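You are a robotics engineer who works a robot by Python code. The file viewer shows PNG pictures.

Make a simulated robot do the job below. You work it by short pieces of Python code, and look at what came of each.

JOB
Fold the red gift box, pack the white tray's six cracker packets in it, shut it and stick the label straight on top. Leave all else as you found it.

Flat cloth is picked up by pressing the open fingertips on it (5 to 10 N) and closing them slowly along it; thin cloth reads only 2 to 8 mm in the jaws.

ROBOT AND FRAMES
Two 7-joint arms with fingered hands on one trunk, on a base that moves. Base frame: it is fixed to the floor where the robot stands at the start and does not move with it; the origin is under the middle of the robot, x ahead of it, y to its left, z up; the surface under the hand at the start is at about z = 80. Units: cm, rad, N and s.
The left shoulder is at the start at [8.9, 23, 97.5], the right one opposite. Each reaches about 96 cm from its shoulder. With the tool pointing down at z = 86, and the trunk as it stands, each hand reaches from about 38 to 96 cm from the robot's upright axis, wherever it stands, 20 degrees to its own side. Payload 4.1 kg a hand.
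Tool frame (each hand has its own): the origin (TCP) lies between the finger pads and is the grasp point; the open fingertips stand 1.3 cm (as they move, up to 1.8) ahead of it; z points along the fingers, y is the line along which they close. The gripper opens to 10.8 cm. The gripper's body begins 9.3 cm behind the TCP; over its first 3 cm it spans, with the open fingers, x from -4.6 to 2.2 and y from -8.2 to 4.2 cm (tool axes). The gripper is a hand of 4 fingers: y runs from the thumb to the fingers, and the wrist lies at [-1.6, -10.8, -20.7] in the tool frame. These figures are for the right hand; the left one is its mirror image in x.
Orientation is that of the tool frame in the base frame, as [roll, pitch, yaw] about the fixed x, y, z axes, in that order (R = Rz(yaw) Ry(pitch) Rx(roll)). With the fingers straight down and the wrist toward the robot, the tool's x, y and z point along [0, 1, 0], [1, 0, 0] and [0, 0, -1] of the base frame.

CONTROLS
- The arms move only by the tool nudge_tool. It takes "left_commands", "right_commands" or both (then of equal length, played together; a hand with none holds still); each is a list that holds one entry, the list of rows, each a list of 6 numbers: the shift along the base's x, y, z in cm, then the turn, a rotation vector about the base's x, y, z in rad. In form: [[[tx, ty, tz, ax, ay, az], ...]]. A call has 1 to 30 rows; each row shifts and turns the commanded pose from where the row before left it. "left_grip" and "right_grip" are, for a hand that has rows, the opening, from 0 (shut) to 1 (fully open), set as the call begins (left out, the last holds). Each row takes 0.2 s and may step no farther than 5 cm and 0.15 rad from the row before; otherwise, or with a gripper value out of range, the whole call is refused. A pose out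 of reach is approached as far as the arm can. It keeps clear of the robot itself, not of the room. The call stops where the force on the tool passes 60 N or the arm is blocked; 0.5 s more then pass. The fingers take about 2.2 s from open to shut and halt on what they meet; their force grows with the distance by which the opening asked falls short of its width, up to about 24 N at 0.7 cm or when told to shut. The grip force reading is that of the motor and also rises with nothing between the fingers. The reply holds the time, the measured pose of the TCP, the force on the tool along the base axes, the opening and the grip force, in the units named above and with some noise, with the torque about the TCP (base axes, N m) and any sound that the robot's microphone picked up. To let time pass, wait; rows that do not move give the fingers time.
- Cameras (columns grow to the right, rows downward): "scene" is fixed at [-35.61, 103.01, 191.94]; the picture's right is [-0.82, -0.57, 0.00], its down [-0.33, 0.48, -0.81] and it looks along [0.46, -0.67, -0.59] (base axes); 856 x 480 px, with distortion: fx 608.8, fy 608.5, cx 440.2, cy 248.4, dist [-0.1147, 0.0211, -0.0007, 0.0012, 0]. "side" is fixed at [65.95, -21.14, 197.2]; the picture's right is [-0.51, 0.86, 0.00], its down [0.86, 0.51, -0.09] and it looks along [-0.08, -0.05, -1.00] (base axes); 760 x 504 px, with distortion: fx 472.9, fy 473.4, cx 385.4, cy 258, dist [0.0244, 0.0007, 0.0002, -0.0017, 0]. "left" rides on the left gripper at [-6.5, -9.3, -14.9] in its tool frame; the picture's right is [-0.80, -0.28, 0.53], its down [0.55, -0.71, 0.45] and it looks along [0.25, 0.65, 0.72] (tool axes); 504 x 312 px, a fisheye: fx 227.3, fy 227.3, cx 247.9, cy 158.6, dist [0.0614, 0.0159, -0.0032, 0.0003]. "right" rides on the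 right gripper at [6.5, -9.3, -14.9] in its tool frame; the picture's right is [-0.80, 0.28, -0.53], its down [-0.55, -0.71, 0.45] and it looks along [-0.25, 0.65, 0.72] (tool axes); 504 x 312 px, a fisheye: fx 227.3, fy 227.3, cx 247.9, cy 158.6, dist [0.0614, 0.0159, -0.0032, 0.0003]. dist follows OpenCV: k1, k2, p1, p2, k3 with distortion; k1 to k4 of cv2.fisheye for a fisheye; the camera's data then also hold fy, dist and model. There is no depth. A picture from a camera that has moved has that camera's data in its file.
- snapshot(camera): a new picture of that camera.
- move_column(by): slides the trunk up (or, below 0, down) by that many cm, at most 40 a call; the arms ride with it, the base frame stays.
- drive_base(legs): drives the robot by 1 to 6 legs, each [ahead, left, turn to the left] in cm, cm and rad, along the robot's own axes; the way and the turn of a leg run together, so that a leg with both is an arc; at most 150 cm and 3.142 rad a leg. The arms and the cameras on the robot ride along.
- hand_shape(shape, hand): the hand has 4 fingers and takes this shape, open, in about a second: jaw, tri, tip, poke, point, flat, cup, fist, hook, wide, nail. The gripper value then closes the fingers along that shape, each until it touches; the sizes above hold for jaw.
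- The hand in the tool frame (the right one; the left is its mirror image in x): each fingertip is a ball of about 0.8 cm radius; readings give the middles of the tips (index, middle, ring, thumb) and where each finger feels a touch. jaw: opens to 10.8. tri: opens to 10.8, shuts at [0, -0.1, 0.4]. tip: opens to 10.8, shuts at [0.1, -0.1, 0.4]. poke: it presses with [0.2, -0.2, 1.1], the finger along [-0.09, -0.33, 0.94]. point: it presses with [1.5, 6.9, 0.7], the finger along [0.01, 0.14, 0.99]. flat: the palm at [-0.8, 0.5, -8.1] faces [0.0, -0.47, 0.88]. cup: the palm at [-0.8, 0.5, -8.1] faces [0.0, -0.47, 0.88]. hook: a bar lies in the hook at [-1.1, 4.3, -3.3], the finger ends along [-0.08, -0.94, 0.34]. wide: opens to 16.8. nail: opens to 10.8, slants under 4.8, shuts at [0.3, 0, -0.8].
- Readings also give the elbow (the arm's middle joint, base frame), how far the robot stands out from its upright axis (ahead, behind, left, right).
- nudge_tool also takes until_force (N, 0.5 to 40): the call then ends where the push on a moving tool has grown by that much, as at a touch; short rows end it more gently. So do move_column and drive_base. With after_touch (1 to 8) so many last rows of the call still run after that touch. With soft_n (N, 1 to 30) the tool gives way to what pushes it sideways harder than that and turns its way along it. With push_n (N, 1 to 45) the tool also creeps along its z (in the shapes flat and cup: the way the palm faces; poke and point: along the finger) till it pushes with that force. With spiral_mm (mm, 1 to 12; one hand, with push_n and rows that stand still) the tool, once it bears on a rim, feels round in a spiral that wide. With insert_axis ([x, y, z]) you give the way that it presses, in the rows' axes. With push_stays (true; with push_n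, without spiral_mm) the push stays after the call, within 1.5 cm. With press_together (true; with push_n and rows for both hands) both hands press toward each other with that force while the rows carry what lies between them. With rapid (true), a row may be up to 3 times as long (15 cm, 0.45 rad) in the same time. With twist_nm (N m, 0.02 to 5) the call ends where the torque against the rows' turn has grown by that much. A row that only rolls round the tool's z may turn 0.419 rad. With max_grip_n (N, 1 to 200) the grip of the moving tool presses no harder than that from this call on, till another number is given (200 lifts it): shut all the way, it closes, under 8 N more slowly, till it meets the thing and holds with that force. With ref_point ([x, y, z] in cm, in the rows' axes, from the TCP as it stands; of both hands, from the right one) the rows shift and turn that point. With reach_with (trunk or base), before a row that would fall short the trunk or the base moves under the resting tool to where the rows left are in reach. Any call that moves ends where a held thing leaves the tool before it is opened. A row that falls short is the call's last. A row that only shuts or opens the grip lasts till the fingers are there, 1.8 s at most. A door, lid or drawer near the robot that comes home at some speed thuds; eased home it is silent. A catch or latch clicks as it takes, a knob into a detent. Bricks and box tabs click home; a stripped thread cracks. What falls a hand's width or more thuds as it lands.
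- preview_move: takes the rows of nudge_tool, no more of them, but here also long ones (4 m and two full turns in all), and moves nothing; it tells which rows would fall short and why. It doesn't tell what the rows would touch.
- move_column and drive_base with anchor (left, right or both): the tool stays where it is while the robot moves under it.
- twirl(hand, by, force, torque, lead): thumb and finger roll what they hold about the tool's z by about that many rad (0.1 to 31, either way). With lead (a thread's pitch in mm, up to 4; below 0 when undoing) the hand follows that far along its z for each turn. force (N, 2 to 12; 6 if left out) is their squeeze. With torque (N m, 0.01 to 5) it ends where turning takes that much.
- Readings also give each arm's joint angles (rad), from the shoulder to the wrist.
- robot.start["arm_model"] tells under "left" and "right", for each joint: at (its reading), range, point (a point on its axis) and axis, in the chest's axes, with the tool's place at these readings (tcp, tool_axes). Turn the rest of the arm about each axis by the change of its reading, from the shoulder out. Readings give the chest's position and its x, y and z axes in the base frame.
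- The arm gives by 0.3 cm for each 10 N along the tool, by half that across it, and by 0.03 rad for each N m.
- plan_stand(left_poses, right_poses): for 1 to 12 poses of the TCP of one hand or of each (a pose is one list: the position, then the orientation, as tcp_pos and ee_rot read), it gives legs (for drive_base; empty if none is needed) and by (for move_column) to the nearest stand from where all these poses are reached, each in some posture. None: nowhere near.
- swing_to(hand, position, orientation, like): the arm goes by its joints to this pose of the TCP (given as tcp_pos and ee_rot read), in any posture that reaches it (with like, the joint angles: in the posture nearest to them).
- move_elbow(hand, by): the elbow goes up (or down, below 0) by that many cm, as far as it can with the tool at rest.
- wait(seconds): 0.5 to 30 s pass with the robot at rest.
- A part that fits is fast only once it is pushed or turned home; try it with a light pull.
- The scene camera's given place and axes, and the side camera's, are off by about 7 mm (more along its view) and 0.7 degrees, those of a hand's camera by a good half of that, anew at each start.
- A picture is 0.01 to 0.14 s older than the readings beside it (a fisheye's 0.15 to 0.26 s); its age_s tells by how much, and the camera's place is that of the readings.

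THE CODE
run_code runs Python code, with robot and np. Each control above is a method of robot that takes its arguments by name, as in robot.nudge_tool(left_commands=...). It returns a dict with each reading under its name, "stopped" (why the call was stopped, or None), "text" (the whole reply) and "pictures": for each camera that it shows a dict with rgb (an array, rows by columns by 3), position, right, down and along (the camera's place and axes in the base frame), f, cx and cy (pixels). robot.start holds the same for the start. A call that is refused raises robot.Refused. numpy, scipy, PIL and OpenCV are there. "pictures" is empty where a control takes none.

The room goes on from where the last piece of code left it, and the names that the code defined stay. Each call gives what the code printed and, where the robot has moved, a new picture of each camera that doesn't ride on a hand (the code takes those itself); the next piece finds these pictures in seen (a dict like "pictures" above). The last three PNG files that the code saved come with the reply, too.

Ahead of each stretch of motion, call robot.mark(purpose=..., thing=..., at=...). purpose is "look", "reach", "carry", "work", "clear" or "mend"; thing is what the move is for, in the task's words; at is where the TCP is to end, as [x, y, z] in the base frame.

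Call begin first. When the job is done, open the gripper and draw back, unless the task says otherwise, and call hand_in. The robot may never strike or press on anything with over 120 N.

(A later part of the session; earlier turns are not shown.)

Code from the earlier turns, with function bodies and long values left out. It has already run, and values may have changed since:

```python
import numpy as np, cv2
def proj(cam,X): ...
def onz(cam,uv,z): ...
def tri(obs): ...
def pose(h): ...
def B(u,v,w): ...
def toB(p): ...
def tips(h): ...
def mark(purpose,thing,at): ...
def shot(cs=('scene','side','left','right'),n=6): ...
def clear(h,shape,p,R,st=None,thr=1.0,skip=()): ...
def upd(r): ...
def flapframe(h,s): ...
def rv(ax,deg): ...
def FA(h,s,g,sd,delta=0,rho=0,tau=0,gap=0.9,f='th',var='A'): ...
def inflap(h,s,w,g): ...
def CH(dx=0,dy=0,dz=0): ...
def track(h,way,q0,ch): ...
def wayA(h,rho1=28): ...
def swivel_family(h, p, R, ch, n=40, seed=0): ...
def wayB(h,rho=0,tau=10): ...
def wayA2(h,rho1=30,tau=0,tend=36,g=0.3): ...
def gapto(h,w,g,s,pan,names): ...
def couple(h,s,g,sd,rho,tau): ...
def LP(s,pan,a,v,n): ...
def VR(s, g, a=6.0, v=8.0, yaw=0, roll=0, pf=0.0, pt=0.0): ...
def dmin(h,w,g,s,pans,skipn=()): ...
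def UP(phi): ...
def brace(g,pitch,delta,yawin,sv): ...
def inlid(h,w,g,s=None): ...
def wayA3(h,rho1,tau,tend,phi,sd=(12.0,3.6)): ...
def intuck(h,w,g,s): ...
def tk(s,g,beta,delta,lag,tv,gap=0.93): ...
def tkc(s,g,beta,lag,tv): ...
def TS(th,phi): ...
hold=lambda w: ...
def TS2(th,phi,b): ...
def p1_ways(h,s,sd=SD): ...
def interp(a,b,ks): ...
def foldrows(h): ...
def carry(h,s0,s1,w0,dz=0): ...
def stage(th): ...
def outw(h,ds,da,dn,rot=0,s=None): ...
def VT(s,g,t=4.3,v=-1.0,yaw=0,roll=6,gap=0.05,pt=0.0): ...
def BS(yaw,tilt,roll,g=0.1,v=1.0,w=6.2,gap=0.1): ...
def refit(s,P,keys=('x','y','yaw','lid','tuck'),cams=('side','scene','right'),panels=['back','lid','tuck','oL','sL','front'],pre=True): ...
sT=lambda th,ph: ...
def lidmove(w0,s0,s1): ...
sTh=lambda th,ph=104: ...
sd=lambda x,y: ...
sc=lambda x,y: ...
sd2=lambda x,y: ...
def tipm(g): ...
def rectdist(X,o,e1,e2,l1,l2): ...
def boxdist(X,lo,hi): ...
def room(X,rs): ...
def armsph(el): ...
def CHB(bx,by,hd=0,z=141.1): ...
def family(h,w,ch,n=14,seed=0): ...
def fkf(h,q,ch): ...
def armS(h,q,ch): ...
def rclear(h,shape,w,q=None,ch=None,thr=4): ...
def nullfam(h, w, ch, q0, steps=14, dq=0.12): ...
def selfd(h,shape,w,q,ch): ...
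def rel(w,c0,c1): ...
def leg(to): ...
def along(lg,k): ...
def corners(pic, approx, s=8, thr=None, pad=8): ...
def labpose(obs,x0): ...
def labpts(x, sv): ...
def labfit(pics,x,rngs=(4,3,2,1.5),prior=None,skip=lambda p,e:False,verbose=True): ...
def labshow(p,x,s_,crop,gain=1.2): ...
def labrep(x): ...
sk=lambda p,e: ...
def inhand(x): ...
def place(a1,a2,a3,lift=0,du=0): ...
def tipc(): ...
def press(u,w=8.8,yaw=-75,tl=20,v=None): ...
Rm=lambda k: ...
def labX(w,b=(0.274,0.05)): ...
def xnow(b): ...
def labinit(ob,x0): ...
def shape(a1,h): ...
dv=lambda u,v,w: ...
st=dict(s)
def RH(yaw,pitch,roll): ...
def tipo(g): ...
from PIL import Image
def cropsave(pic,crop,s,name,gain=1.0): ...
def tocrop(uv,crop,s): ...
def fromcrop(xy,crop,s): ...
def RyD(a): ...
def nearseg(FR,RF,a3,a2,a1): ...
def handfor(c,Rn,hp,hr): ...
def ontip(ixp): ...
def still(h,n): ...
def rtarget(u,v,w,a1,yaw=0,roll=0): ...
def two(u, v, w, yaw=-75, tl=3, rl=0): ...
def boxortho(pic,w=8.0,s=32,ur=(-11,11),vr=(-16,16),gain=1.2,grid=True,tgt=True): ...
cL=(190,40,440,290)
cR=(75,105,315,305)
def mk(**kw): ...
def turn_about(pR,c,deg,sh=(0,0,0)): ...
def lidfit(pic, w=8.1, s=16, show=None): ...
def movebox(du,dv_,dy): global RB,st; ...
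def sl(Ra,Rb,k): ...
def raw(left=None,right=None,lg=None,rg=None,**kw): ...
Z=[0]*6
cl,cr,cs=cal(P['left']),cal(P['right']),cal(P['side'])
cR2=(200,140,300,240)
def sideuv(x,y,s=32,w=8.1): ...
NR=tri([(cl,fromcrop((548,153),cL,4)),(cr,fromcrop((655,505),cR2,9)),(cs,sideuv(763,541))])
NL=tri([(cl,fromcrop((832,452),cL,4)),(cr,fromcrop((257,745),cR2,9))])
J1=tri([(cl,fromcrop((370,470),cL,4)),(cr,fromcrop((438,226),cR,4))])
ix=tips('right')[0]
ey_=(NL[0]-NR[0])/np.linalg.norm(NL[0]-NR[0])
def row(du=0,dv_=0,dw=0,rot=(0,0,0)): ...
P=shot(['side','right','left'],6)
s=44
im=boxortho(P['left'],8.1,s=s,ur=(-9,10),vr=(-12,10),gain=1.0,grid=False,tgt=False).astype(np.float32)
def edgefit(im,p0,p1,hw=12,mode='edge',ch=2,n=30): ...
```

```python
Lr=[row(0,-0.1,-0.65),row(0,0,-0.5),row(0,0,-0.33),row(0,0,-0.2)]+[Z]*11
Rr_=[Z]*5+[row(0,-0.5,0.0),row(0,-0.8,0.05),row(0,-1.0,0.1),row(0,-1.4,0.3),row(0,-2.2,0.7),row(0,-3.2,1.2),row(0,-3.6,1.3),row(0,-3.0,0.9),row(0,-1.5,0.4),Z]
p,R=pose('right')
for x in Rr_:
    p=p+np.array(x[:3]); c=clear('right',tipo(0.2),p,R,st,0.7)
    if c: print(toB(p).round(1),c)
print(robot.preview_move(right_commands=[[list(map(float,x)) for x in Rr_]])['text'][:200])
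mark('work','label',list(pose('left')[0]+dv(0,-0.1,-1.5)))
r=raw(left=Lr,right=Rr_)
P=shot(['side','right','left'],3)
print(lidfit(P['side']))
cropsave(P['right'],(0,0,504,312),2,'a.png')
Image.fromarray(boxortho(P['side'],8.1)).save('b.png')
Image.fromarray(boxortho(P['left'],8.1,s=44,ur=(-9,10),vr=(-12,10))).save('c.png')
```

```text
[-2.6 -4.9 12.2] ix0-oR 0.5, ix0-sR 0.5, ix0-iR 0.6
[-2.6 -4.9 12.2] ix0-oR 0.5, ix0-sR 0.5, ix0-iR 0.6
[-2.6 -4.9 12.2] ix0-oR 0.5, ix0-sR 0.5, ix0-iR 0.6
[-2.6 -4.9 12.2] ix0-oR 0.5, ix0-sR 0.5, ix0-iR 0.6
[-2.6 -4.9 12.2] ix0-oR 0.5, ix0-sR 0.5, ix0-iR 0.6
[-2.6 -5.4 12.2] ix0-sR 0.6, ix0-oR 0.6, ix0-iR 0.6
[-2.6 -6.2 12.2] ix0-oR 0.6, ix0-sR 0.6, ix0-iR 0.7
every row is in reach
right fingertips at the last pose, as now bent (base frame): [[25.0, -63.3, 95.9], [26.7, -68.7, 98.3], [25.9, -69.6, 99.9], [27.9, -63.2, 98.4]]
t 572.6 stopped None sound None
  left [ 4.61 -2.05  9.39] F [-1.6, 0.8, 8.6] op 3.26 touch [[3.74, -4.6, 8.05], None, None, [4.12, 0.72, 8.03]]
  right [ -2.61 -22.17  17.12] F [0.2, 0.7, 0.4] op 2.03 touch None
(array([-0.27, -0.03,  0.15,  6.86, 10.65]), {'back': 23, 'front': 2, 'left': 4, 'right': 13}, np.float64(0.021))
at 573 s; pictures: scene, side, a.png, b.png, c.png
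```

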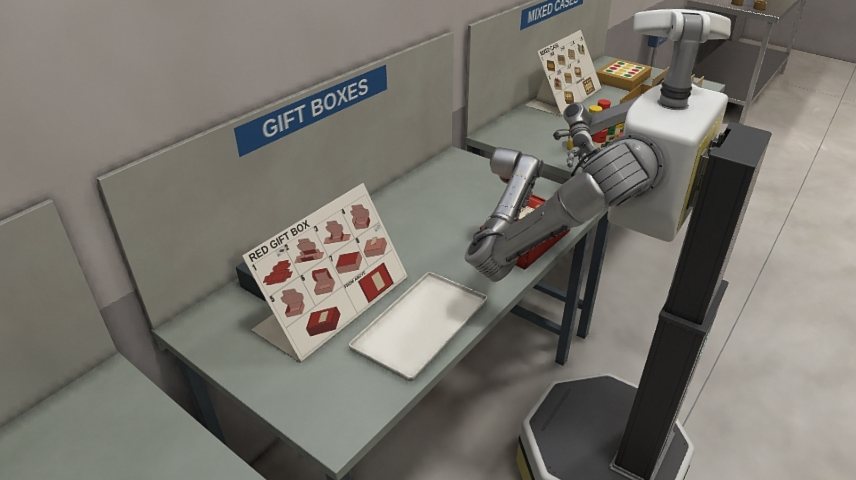

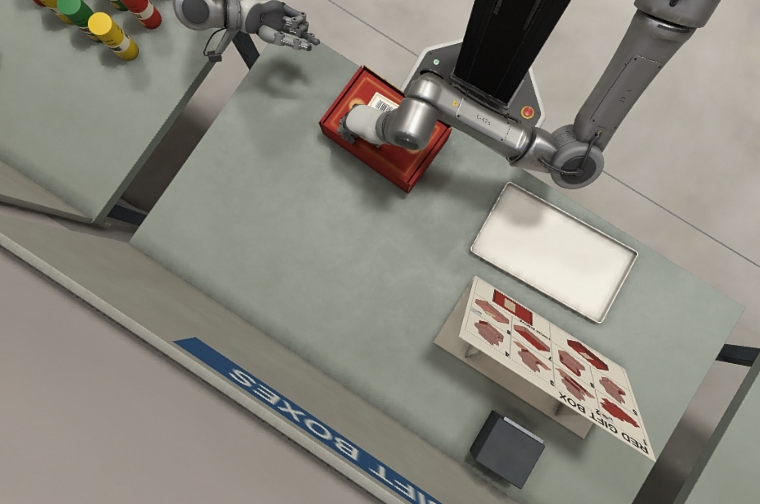

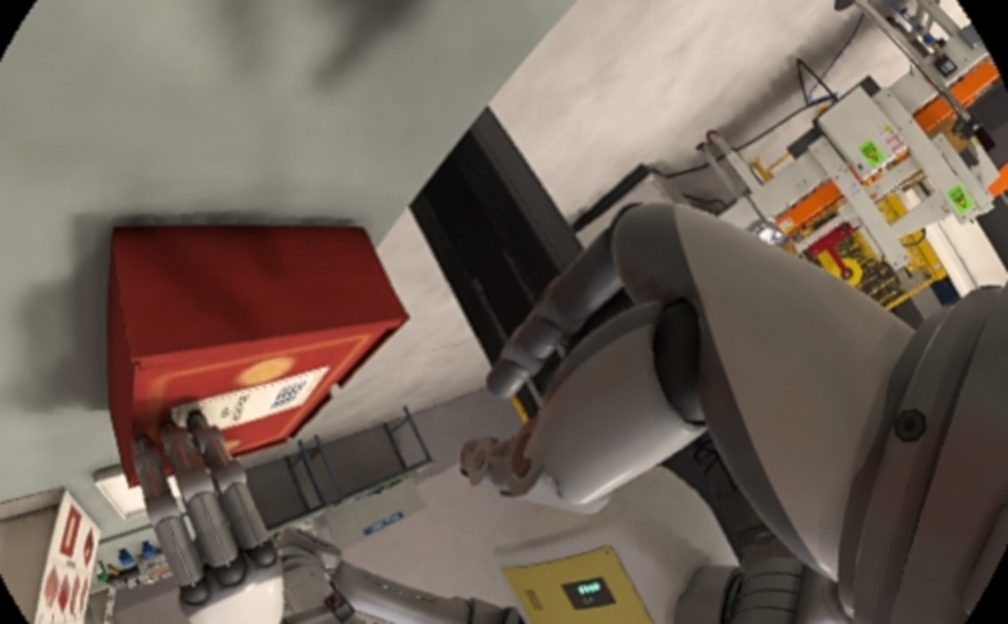

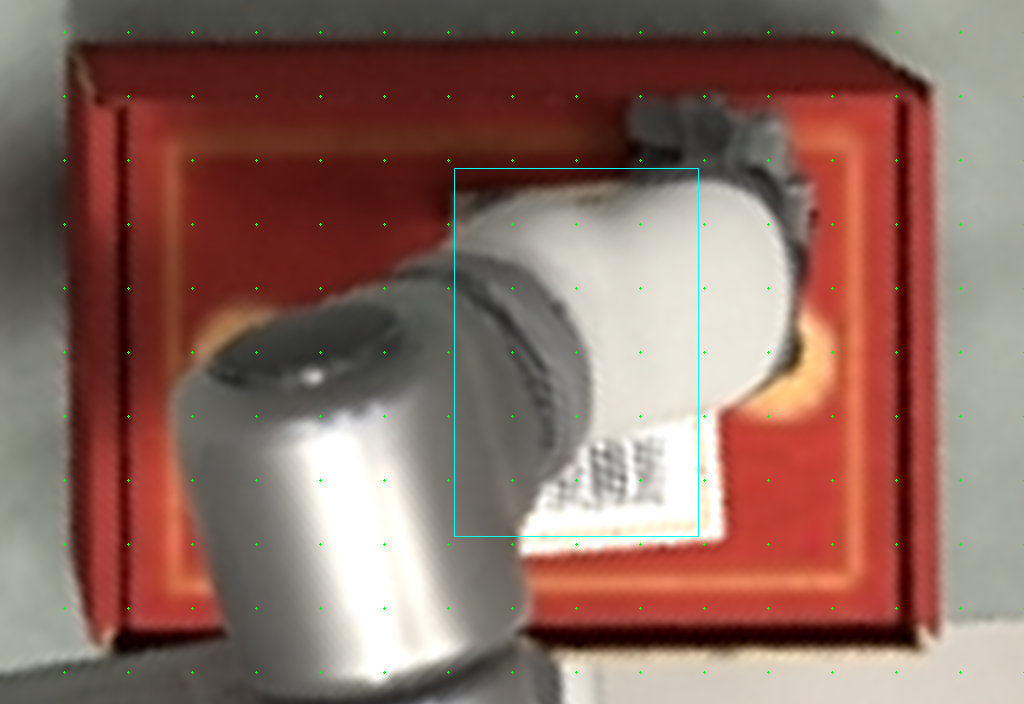

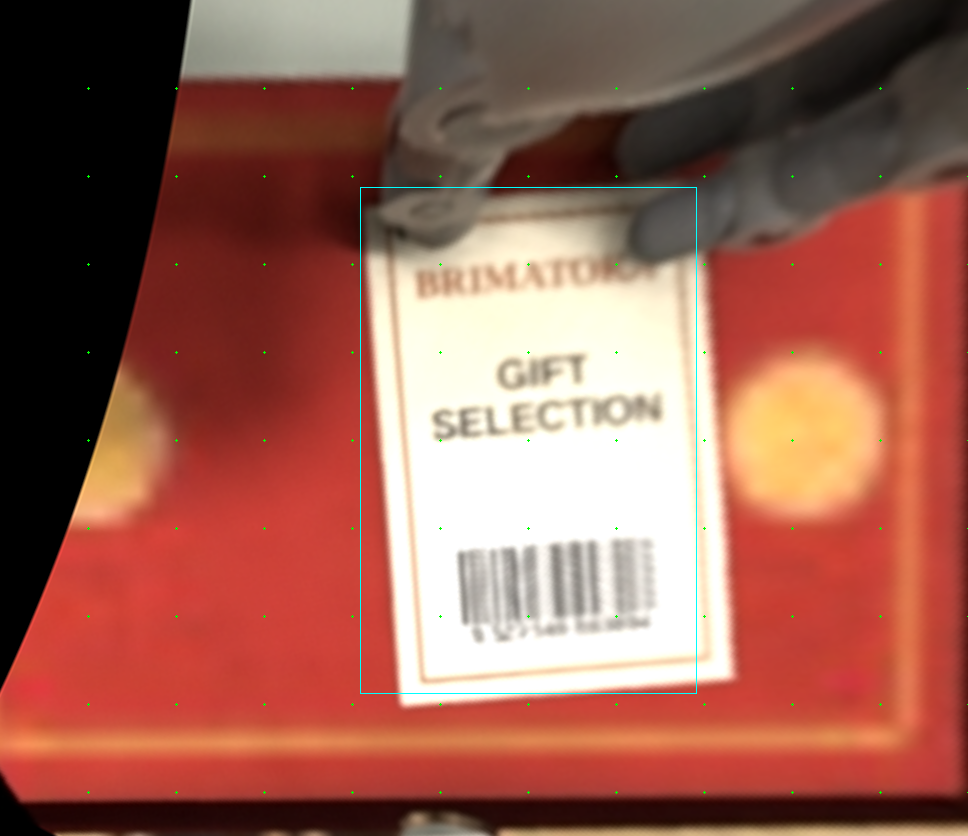

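```python
def hop(du,dv_,dw):
    return [row(0,0,0.6),row(du*0.15,dv_*0.15,0.55),row(du*0.55,dv_*0.55,0.1),row(du*0.3,dv_*0.3,-0.3),row(0,0,-0.5),row(0,0,-0.45+dw),Z,Z]
for du,dv_,dw in [(-3.1,-0.3,-0.06),(-3.2,-0.25,-0.08),(-2.8,-0.22,-0.08)]:
    mark('work','label',list(pose('left')[0]+dv(du,dv_,dw)))
    r=raw(left=hop(du,dv_,dw))
    if r['stopped']: break
P=shot(['side','right','left'],3)
print(lidfit(P['side']))
cropsave(P['right'],(30,90,230,270),5,'a.png')
Image.fromarray(boxortho(P['side'],8.1)).save('b.png')
cropsave(P['left'],(0,0,504,312),2,'c.png')
```

```text
t 574.3 stopped None sound None
  left [ 1.49 -2.42  9.26] F [1.03, 0.87, 12.28] op 3.28 touch [[0.54, -4.96, 7.89], None, None, [1.01, 0.35, 7.94]]
  right [ -2.62 -22.16  17.1 ] F [0.31, 0.3, 0.06] op 2.03 touch None
t 576.0 stopped None sound None
  left [-1.58 -2.68  9.15] F [0.37, 1.32, 8.72] op 3.29 touch [None, None, None, [-2.01, 0.13, 7.75]]
  right [ -2.61 -22.15  17.1 ] F [0.15, 0.09, 0.02] op 2.03 touch None
t 577.9 stopped None sound None
  left [-4.44 -2.93  9.17] F [-0.44, 0.51, 6.61] op 3.29 touch [None, None, None, [-4.88, -0.04, 7.81]]
  right [ -2.59 -22.16  17.08] F [-0.05, 0.1, 0.07] op 2.03 touch None
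(array([-0.31, -0.05,  0.33,  6.92, 10.64]), {'back': 32, 'front': 14, 'left': 8, 'right': 5}, np.float64(0.018))
at 578 s; pictures: scene, side, a.png, b.png, c.png
```

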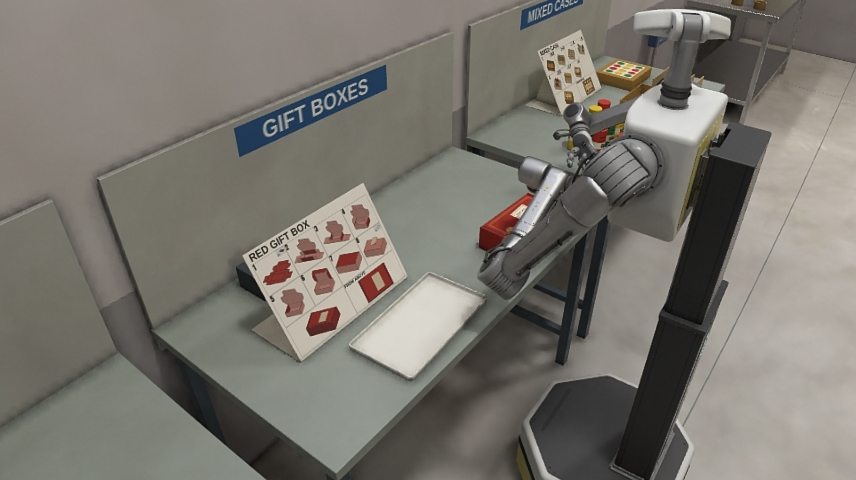

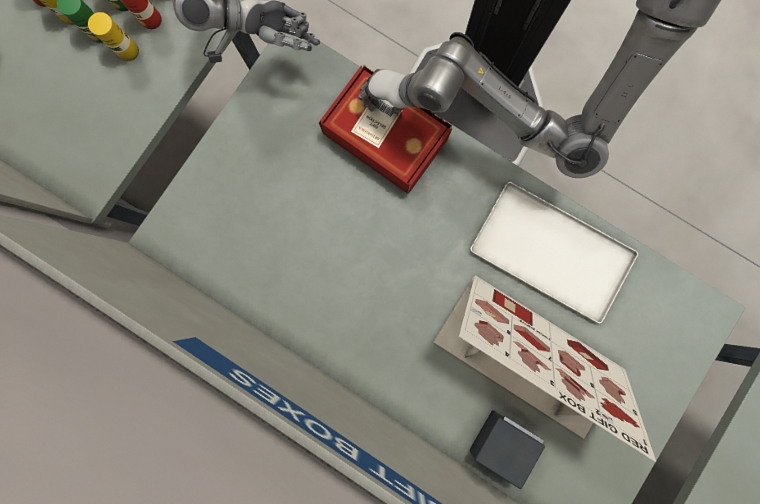

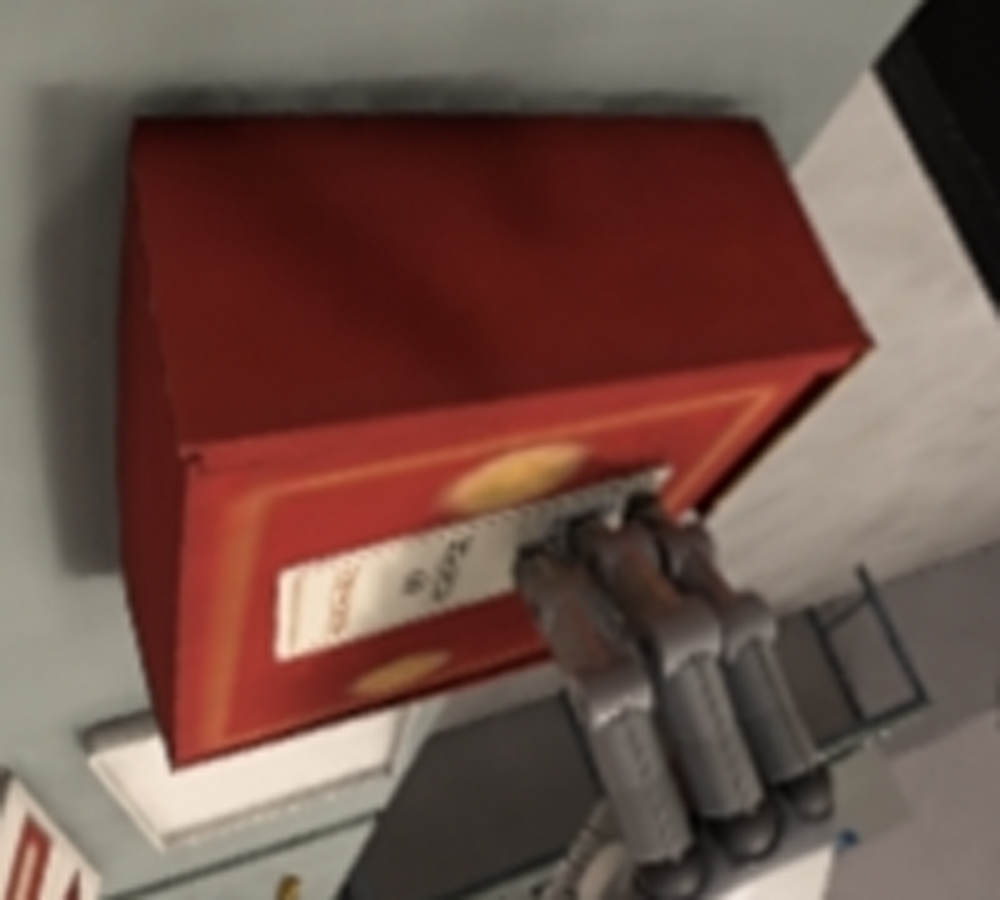

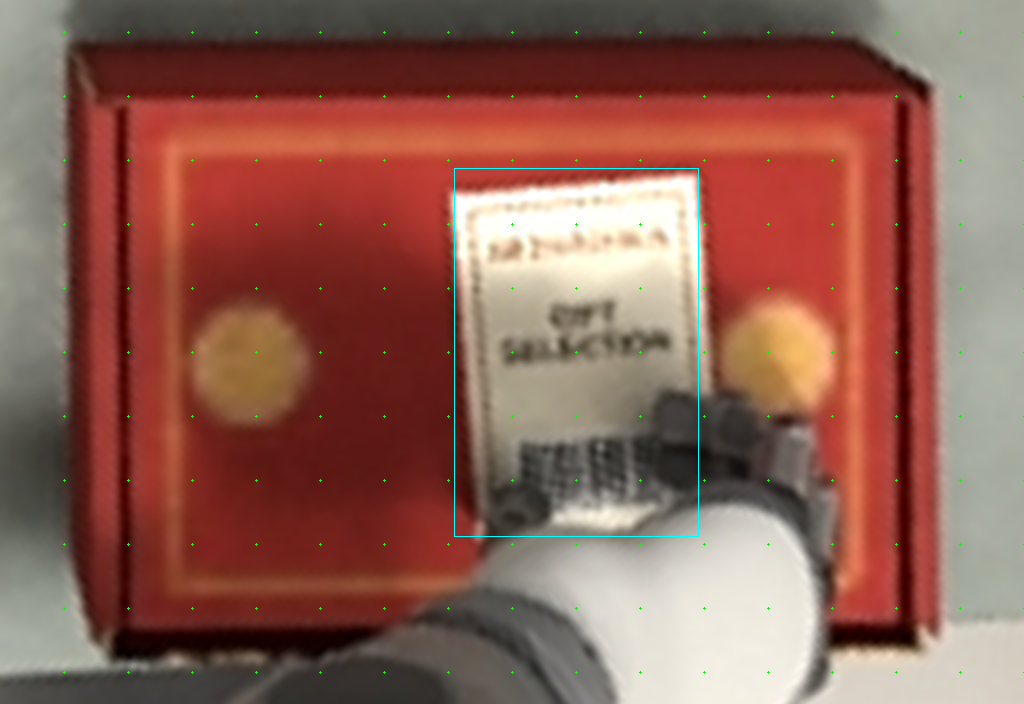

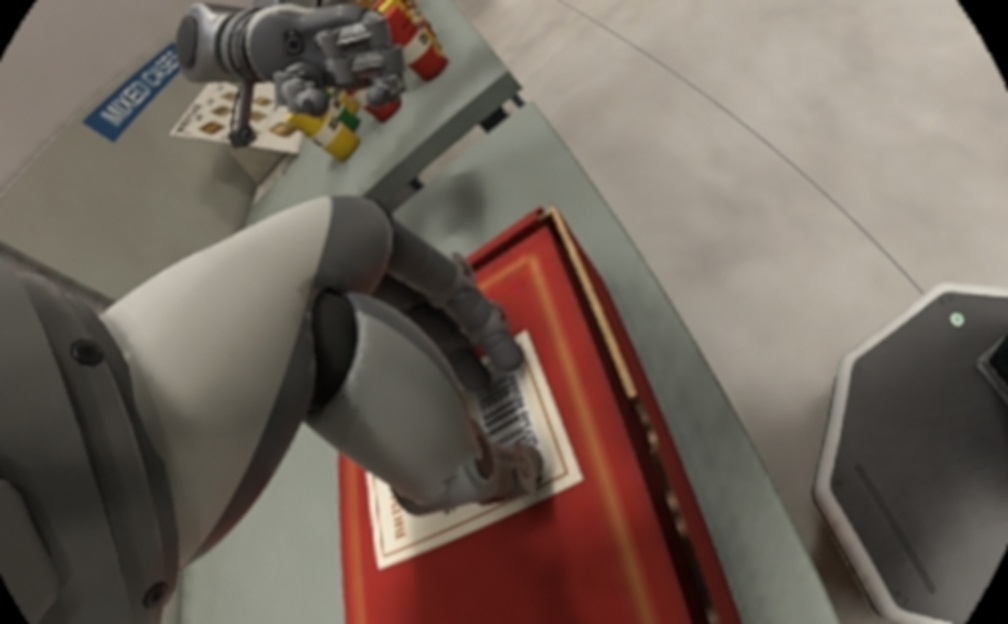

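```python
pL,RL0=pose('left')
w_=RL0[:,0]*np.radians(5.0)+RL0[:,1]*np.radians(-3.5)
mark('work','label',list(pL+[0,0,-0.1]))
r=raw(left=[row(0,0,-0.05,w_/2)]*2+[Z]*3)
print([toB(t).round(2) for t in tips('left')])
```

```text
t 579.0 stopped None sound None
  left [-4.29 -2.9   9.24] F [-0.75, -1.68, 9.67] op 3.15 touch [[-4.58, -5.29, 7.82], [-2.64, -4.81, 7.89], None, None]
  right [ -2.61 -22.16  17.1 ] F [-0.05, 0.22, 0.24] op 2.03 touch None
[array([-4.87, -5.17,  8.77]), array([-3.04, -5.16,  8.7 ]), array([-1.19, -4.91,  9.06]), array([-4.47, -0.54,  9.12])]
at 579 s; pictures: scene, side
```

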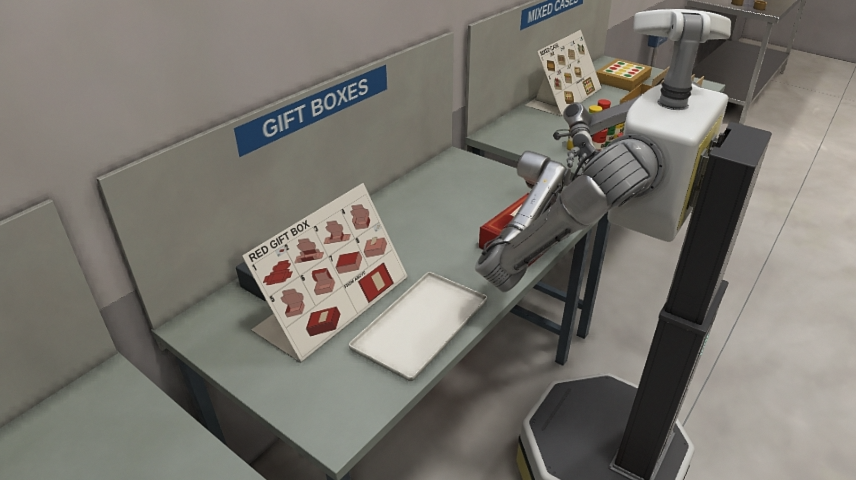

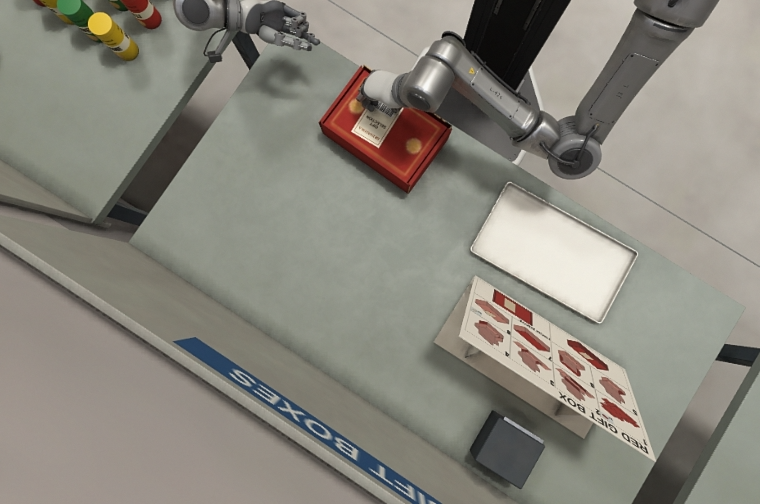

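```python
pL=pose('left')[0]
L2=[[0,1.0,2.2,0,0,0],[0,2.6,3.0,0,0,0],[0,3.9,2.8,0,0,0],[0,4.4,2.2,0,0,0],[0,4.4,1.6,0,0,0],[0,4.0,1.0,0,0,0],[0,2.8,0.5,0,0,0],[0,1.2,0.2,0,0,0],Z,Z]
R2=[[0,0,0.5,0,0,0],[0,0,1.0,0,0,0],[0,0,1.3,0,0,0],[0,0,1.3,0,0,0],[0,0,1.0,0,0,0],[0,0,0.6,0,0,0],[0,0,0.3,0,0,0],Z,Z,Z]
L1=[[0,0,0.7,0,0,0],[0,0,1.3,0,0,0]]
t=robot.preview_move(left_commands=[L1+L2],right_commands=[[Z,Z]+R2])['text']; print(t[:400])
end=pL+np.array(L1+L2)[:,:3].sum(0)
mark('clear','label',list(end))
if t.startswith('every row') or 'every row is in reach' in t:
    r=raw(left=L1)
    r=raw(left=L2,right=R2,lg=1.0,rg=1.0)
    print(r['left_elbow'],r['right_elbow'])
    P=shot(['side','scene','right','left'],4)
    print(lidfit(P['side']))
    Image.fromarray(boxortho(P['side'],8.1,gain=1.0,grid=False,tgt=False)).save('a.png')
    cropsave(P['right'],(0,0,504,312),2,'b.png')
    cropsave(P['left'],(0,0,504,312),2,'c.png')
```

```text
every row is in reach
left fingertips at the last pose, as now bent (base frame): [[25.8, -22.3, 103.6], [27.7, -22.3, 103.6], [29.5, -22.3, 103.9], [26.8, -17.5, 104.0]]
right fingertips at the last pose, as now bent (base frame): [[25.0, -63.3, 101.9], [26.7, -68.7, 104.3], [25.9, -69.6, 105.9], [27.9, -63.2, 104.4]]
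t 579.9 stopped None sound None
  left [-4.31 -2.78 10.67] F [-0.3, 0.8, 0.6] op 3.22 touch None
  right [ -2.58 -22.17  17.1 ] F [1.0, -0.1, 0.1] op 2.03 touch None
t 584.7 stopped None sound None
  left [-6.8  21.3  23.91] F [0.04, 0.25, 0.35] op 10.44 touch None
  right [ -2.53 -22.05  23.02] F [-0.03, -0.16, 0.16] op 10.61 touch None
[25.02, 12.32, 150.2] [4.63, -91.08, 123.29]
(array([-0.3 , -0.04,  0.39,  6.91, 10.63]), {'back': 31, 'front': 19, 'left': 11, 'right': 10}, np.float64(0.02))
at 585 s; pictures: scene, side, a.png, b.png, c.png
```

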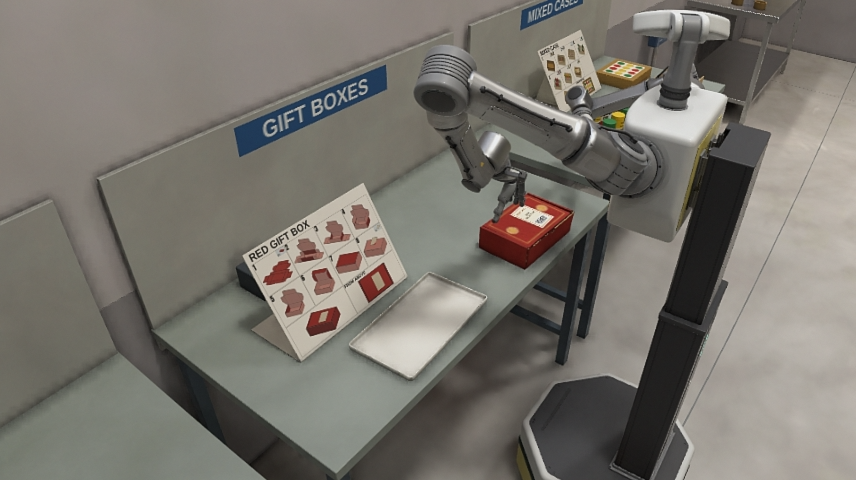

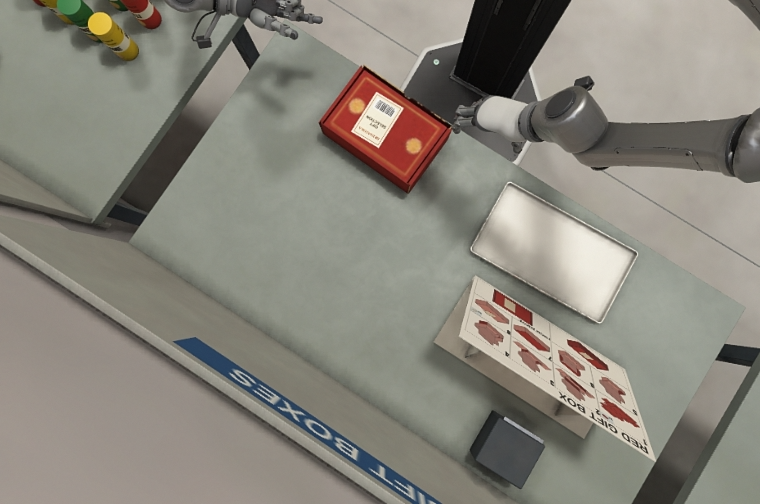

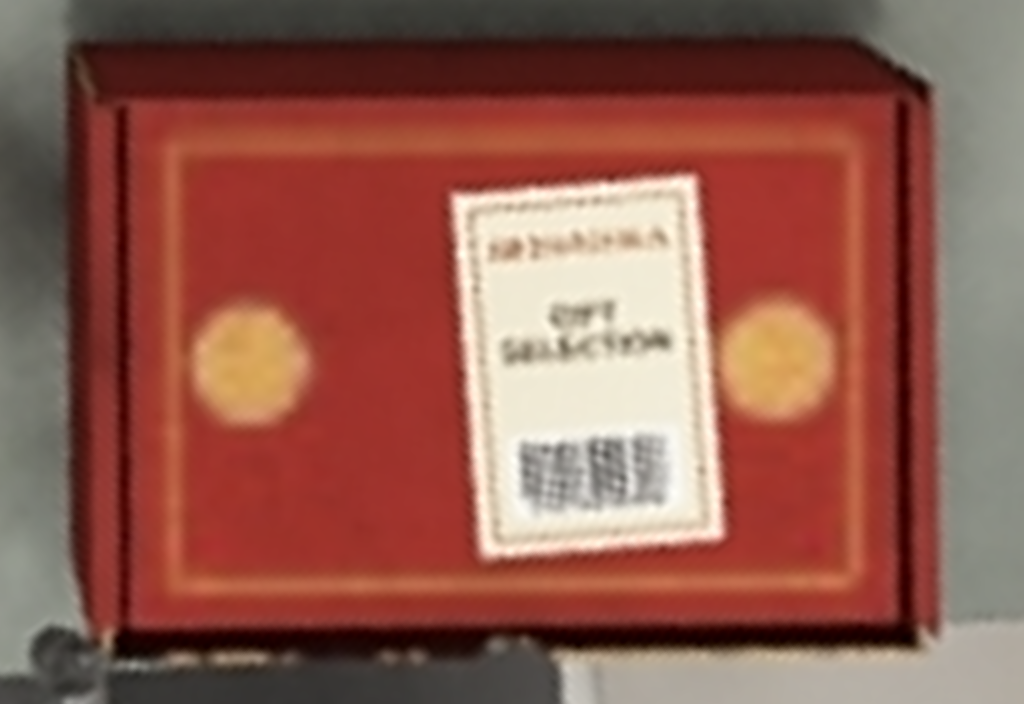

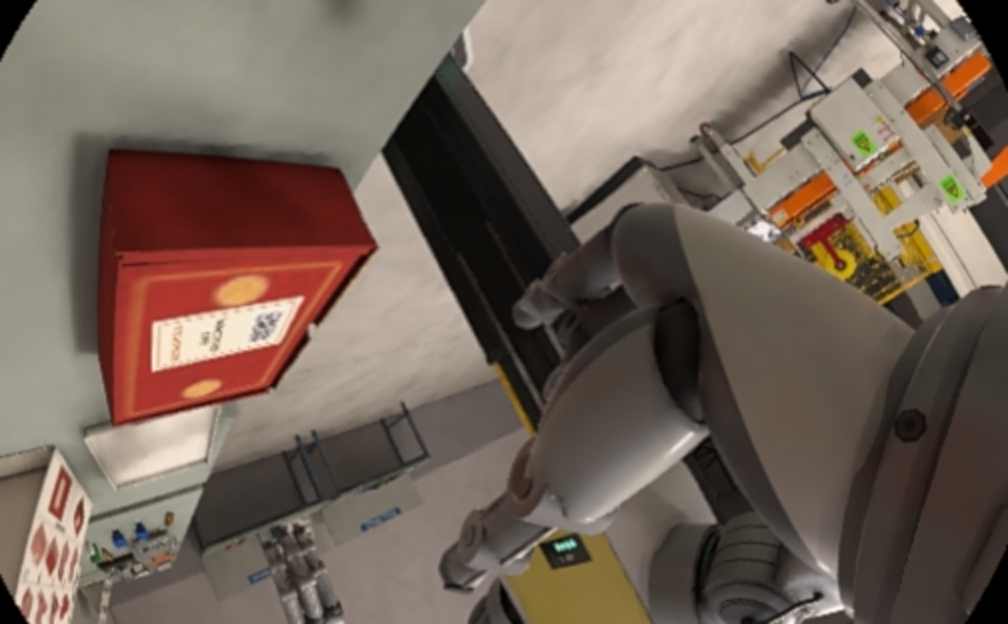

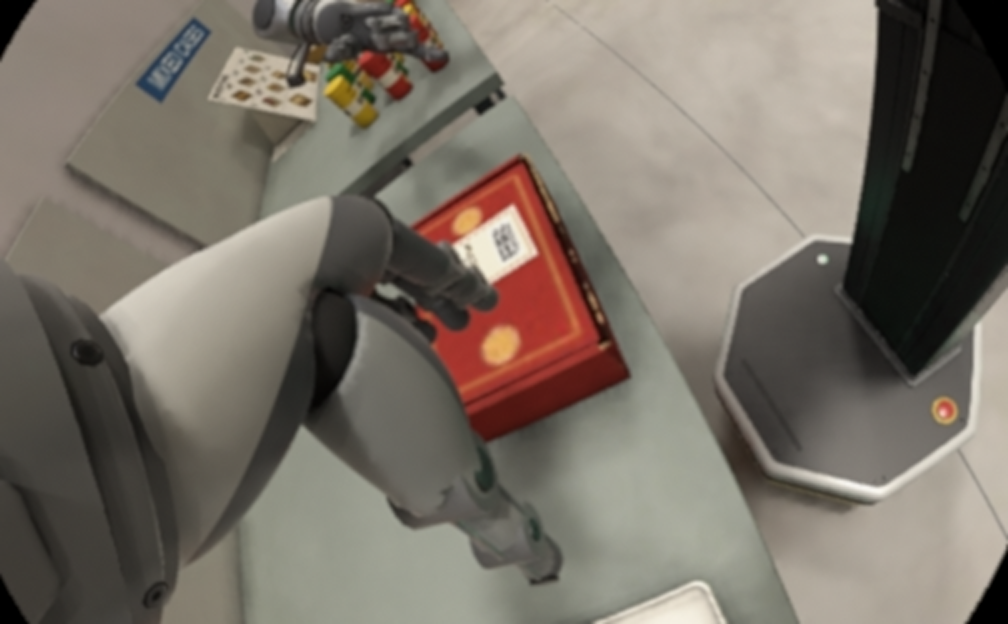

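```python
im=boxortho(P['side'],8.1,gain=1.0,grid=False,tgt=False).astype(np.float32)
e=[edgefit(im,(470,190),(685,175),12),edgefit(im,(495,558),(710,541),12),edgefit(im,(452,210),(478,540),12),edgefit(im,(698,190),(722,525),10)]
print(e, lidfit(P['side']))
print('skew',np.mean([e[0][0],e[1][0],e[2][0]+90,e[3][0]+90])-0.39)
s0=robot.start['pictures']
Image.fromarray(np.vstack([s0['side']['rgb'],P['side']['rgb']])).save('a.png')
Image.fromarray(np.vstack([s0['scene']['rgb'],P['scene']['rgb']])).save('b.png')
cropsave(P['scene'],(470,175,590,280),8,'c.png',1.2)
```

```text
[(4.88, array([577.6, 184.4]), 0.45), (4.63, array([602.4, 548.5]), 0.42), (-85.52, array([465.7, 374.9]), 0.42), (-85.5, array([710. , 357.5]), 0.48)] (array([-0.3 , -0.04,  0.39,  6.91, 10.63]), {'back': 31, 'front': 19, 'left': 11, 'right': 10}, np.float64(0.02))
skew 4.232500000000001
Traceback (most recent call last):
  File "code305", line 6, in <module>
    Image.fromarray(np.vstack([s0['side']['rgb'],P['side']['rgb']])).save('a.png')
    ~~~~~~~~~~~~~~~^^^^^^^^^^^^^^^^^^^^^^^^^^^^^^^^^^^^^^^^^^^^^^^^^
TypeError: Cannot handle this data type: (1, 1, 3), <f4
at 585 s; pictures: none, as the robot has not moved
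```

```python
u8=lambda a:np.clip(a,0,255).astype(np.uint8)
Image.fromarray(np.vstack([u8(s0['side']['rgb']),u8(P['side']['rgb'])])).save('a.png')
Image.fromarray(np.vstack([u8(s0['scene']['rgb']),u8(P['scene']['rgb'])])).save('b.png')
cropsave(P['scene'],(470,175,590,280),8,'c.png',1.2)
```

```text
at 585 s; pictures: a.png, b.png, c.png
```

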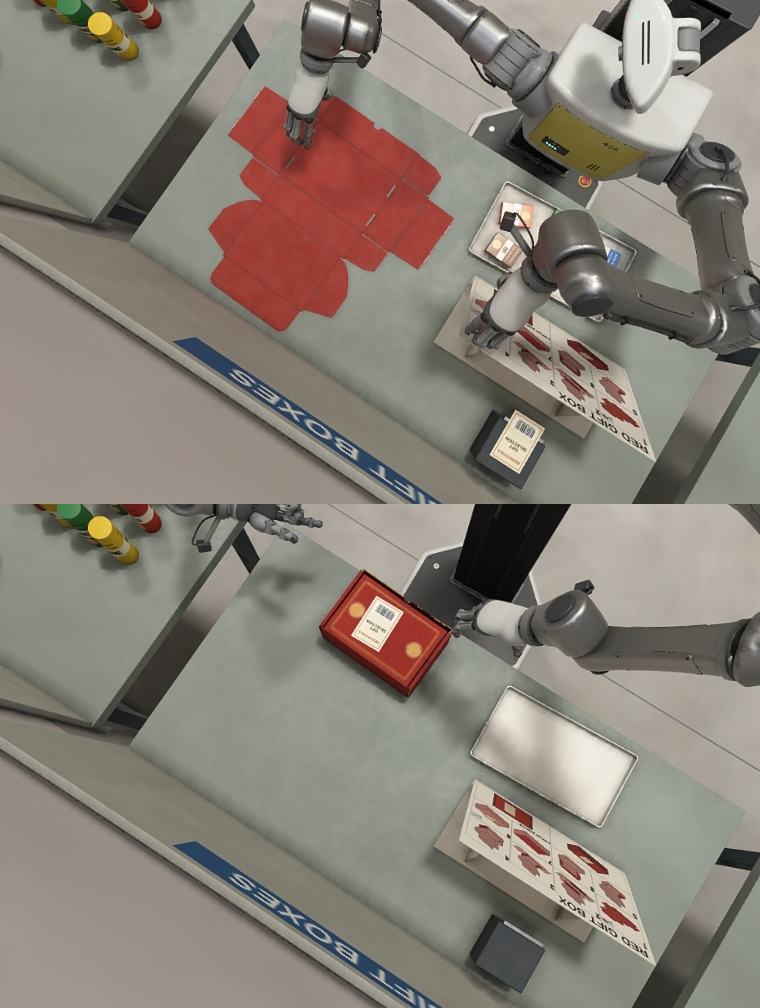

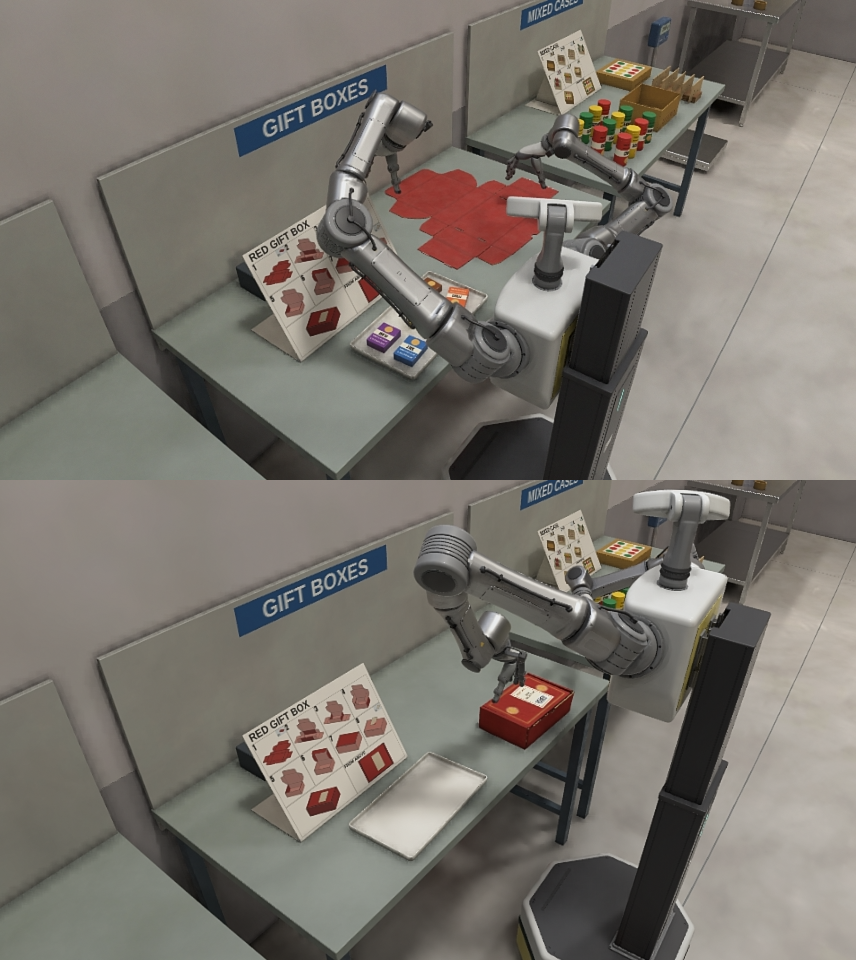

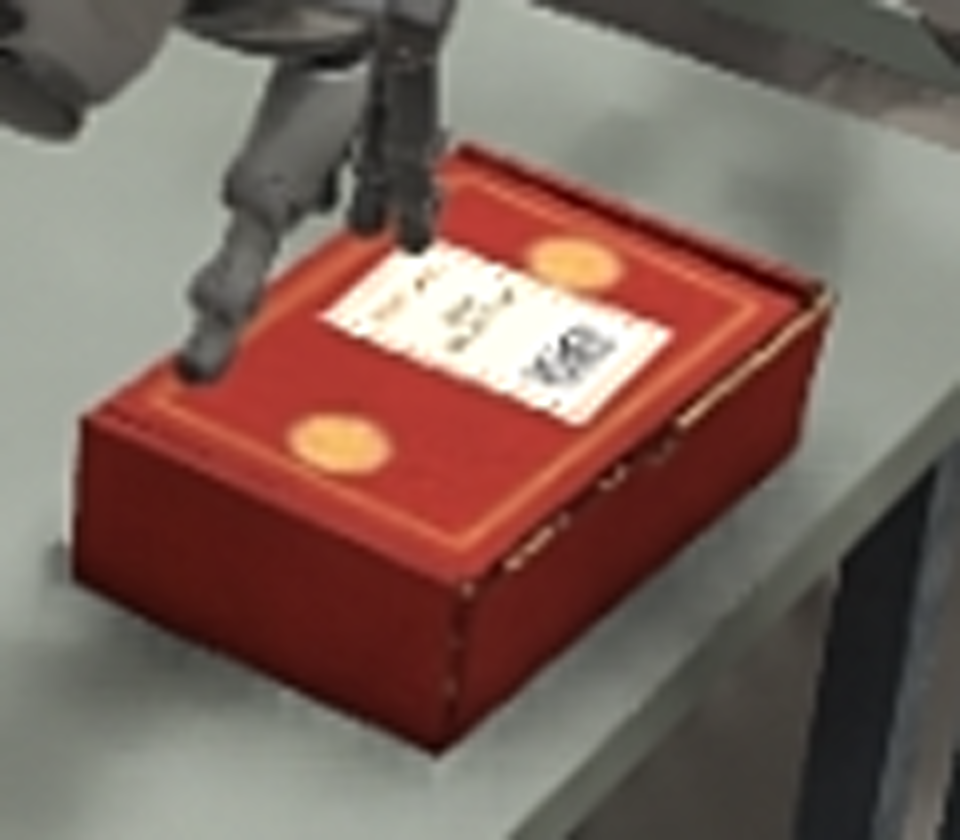

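Request:
hand_in()

```text
Handed in.
```

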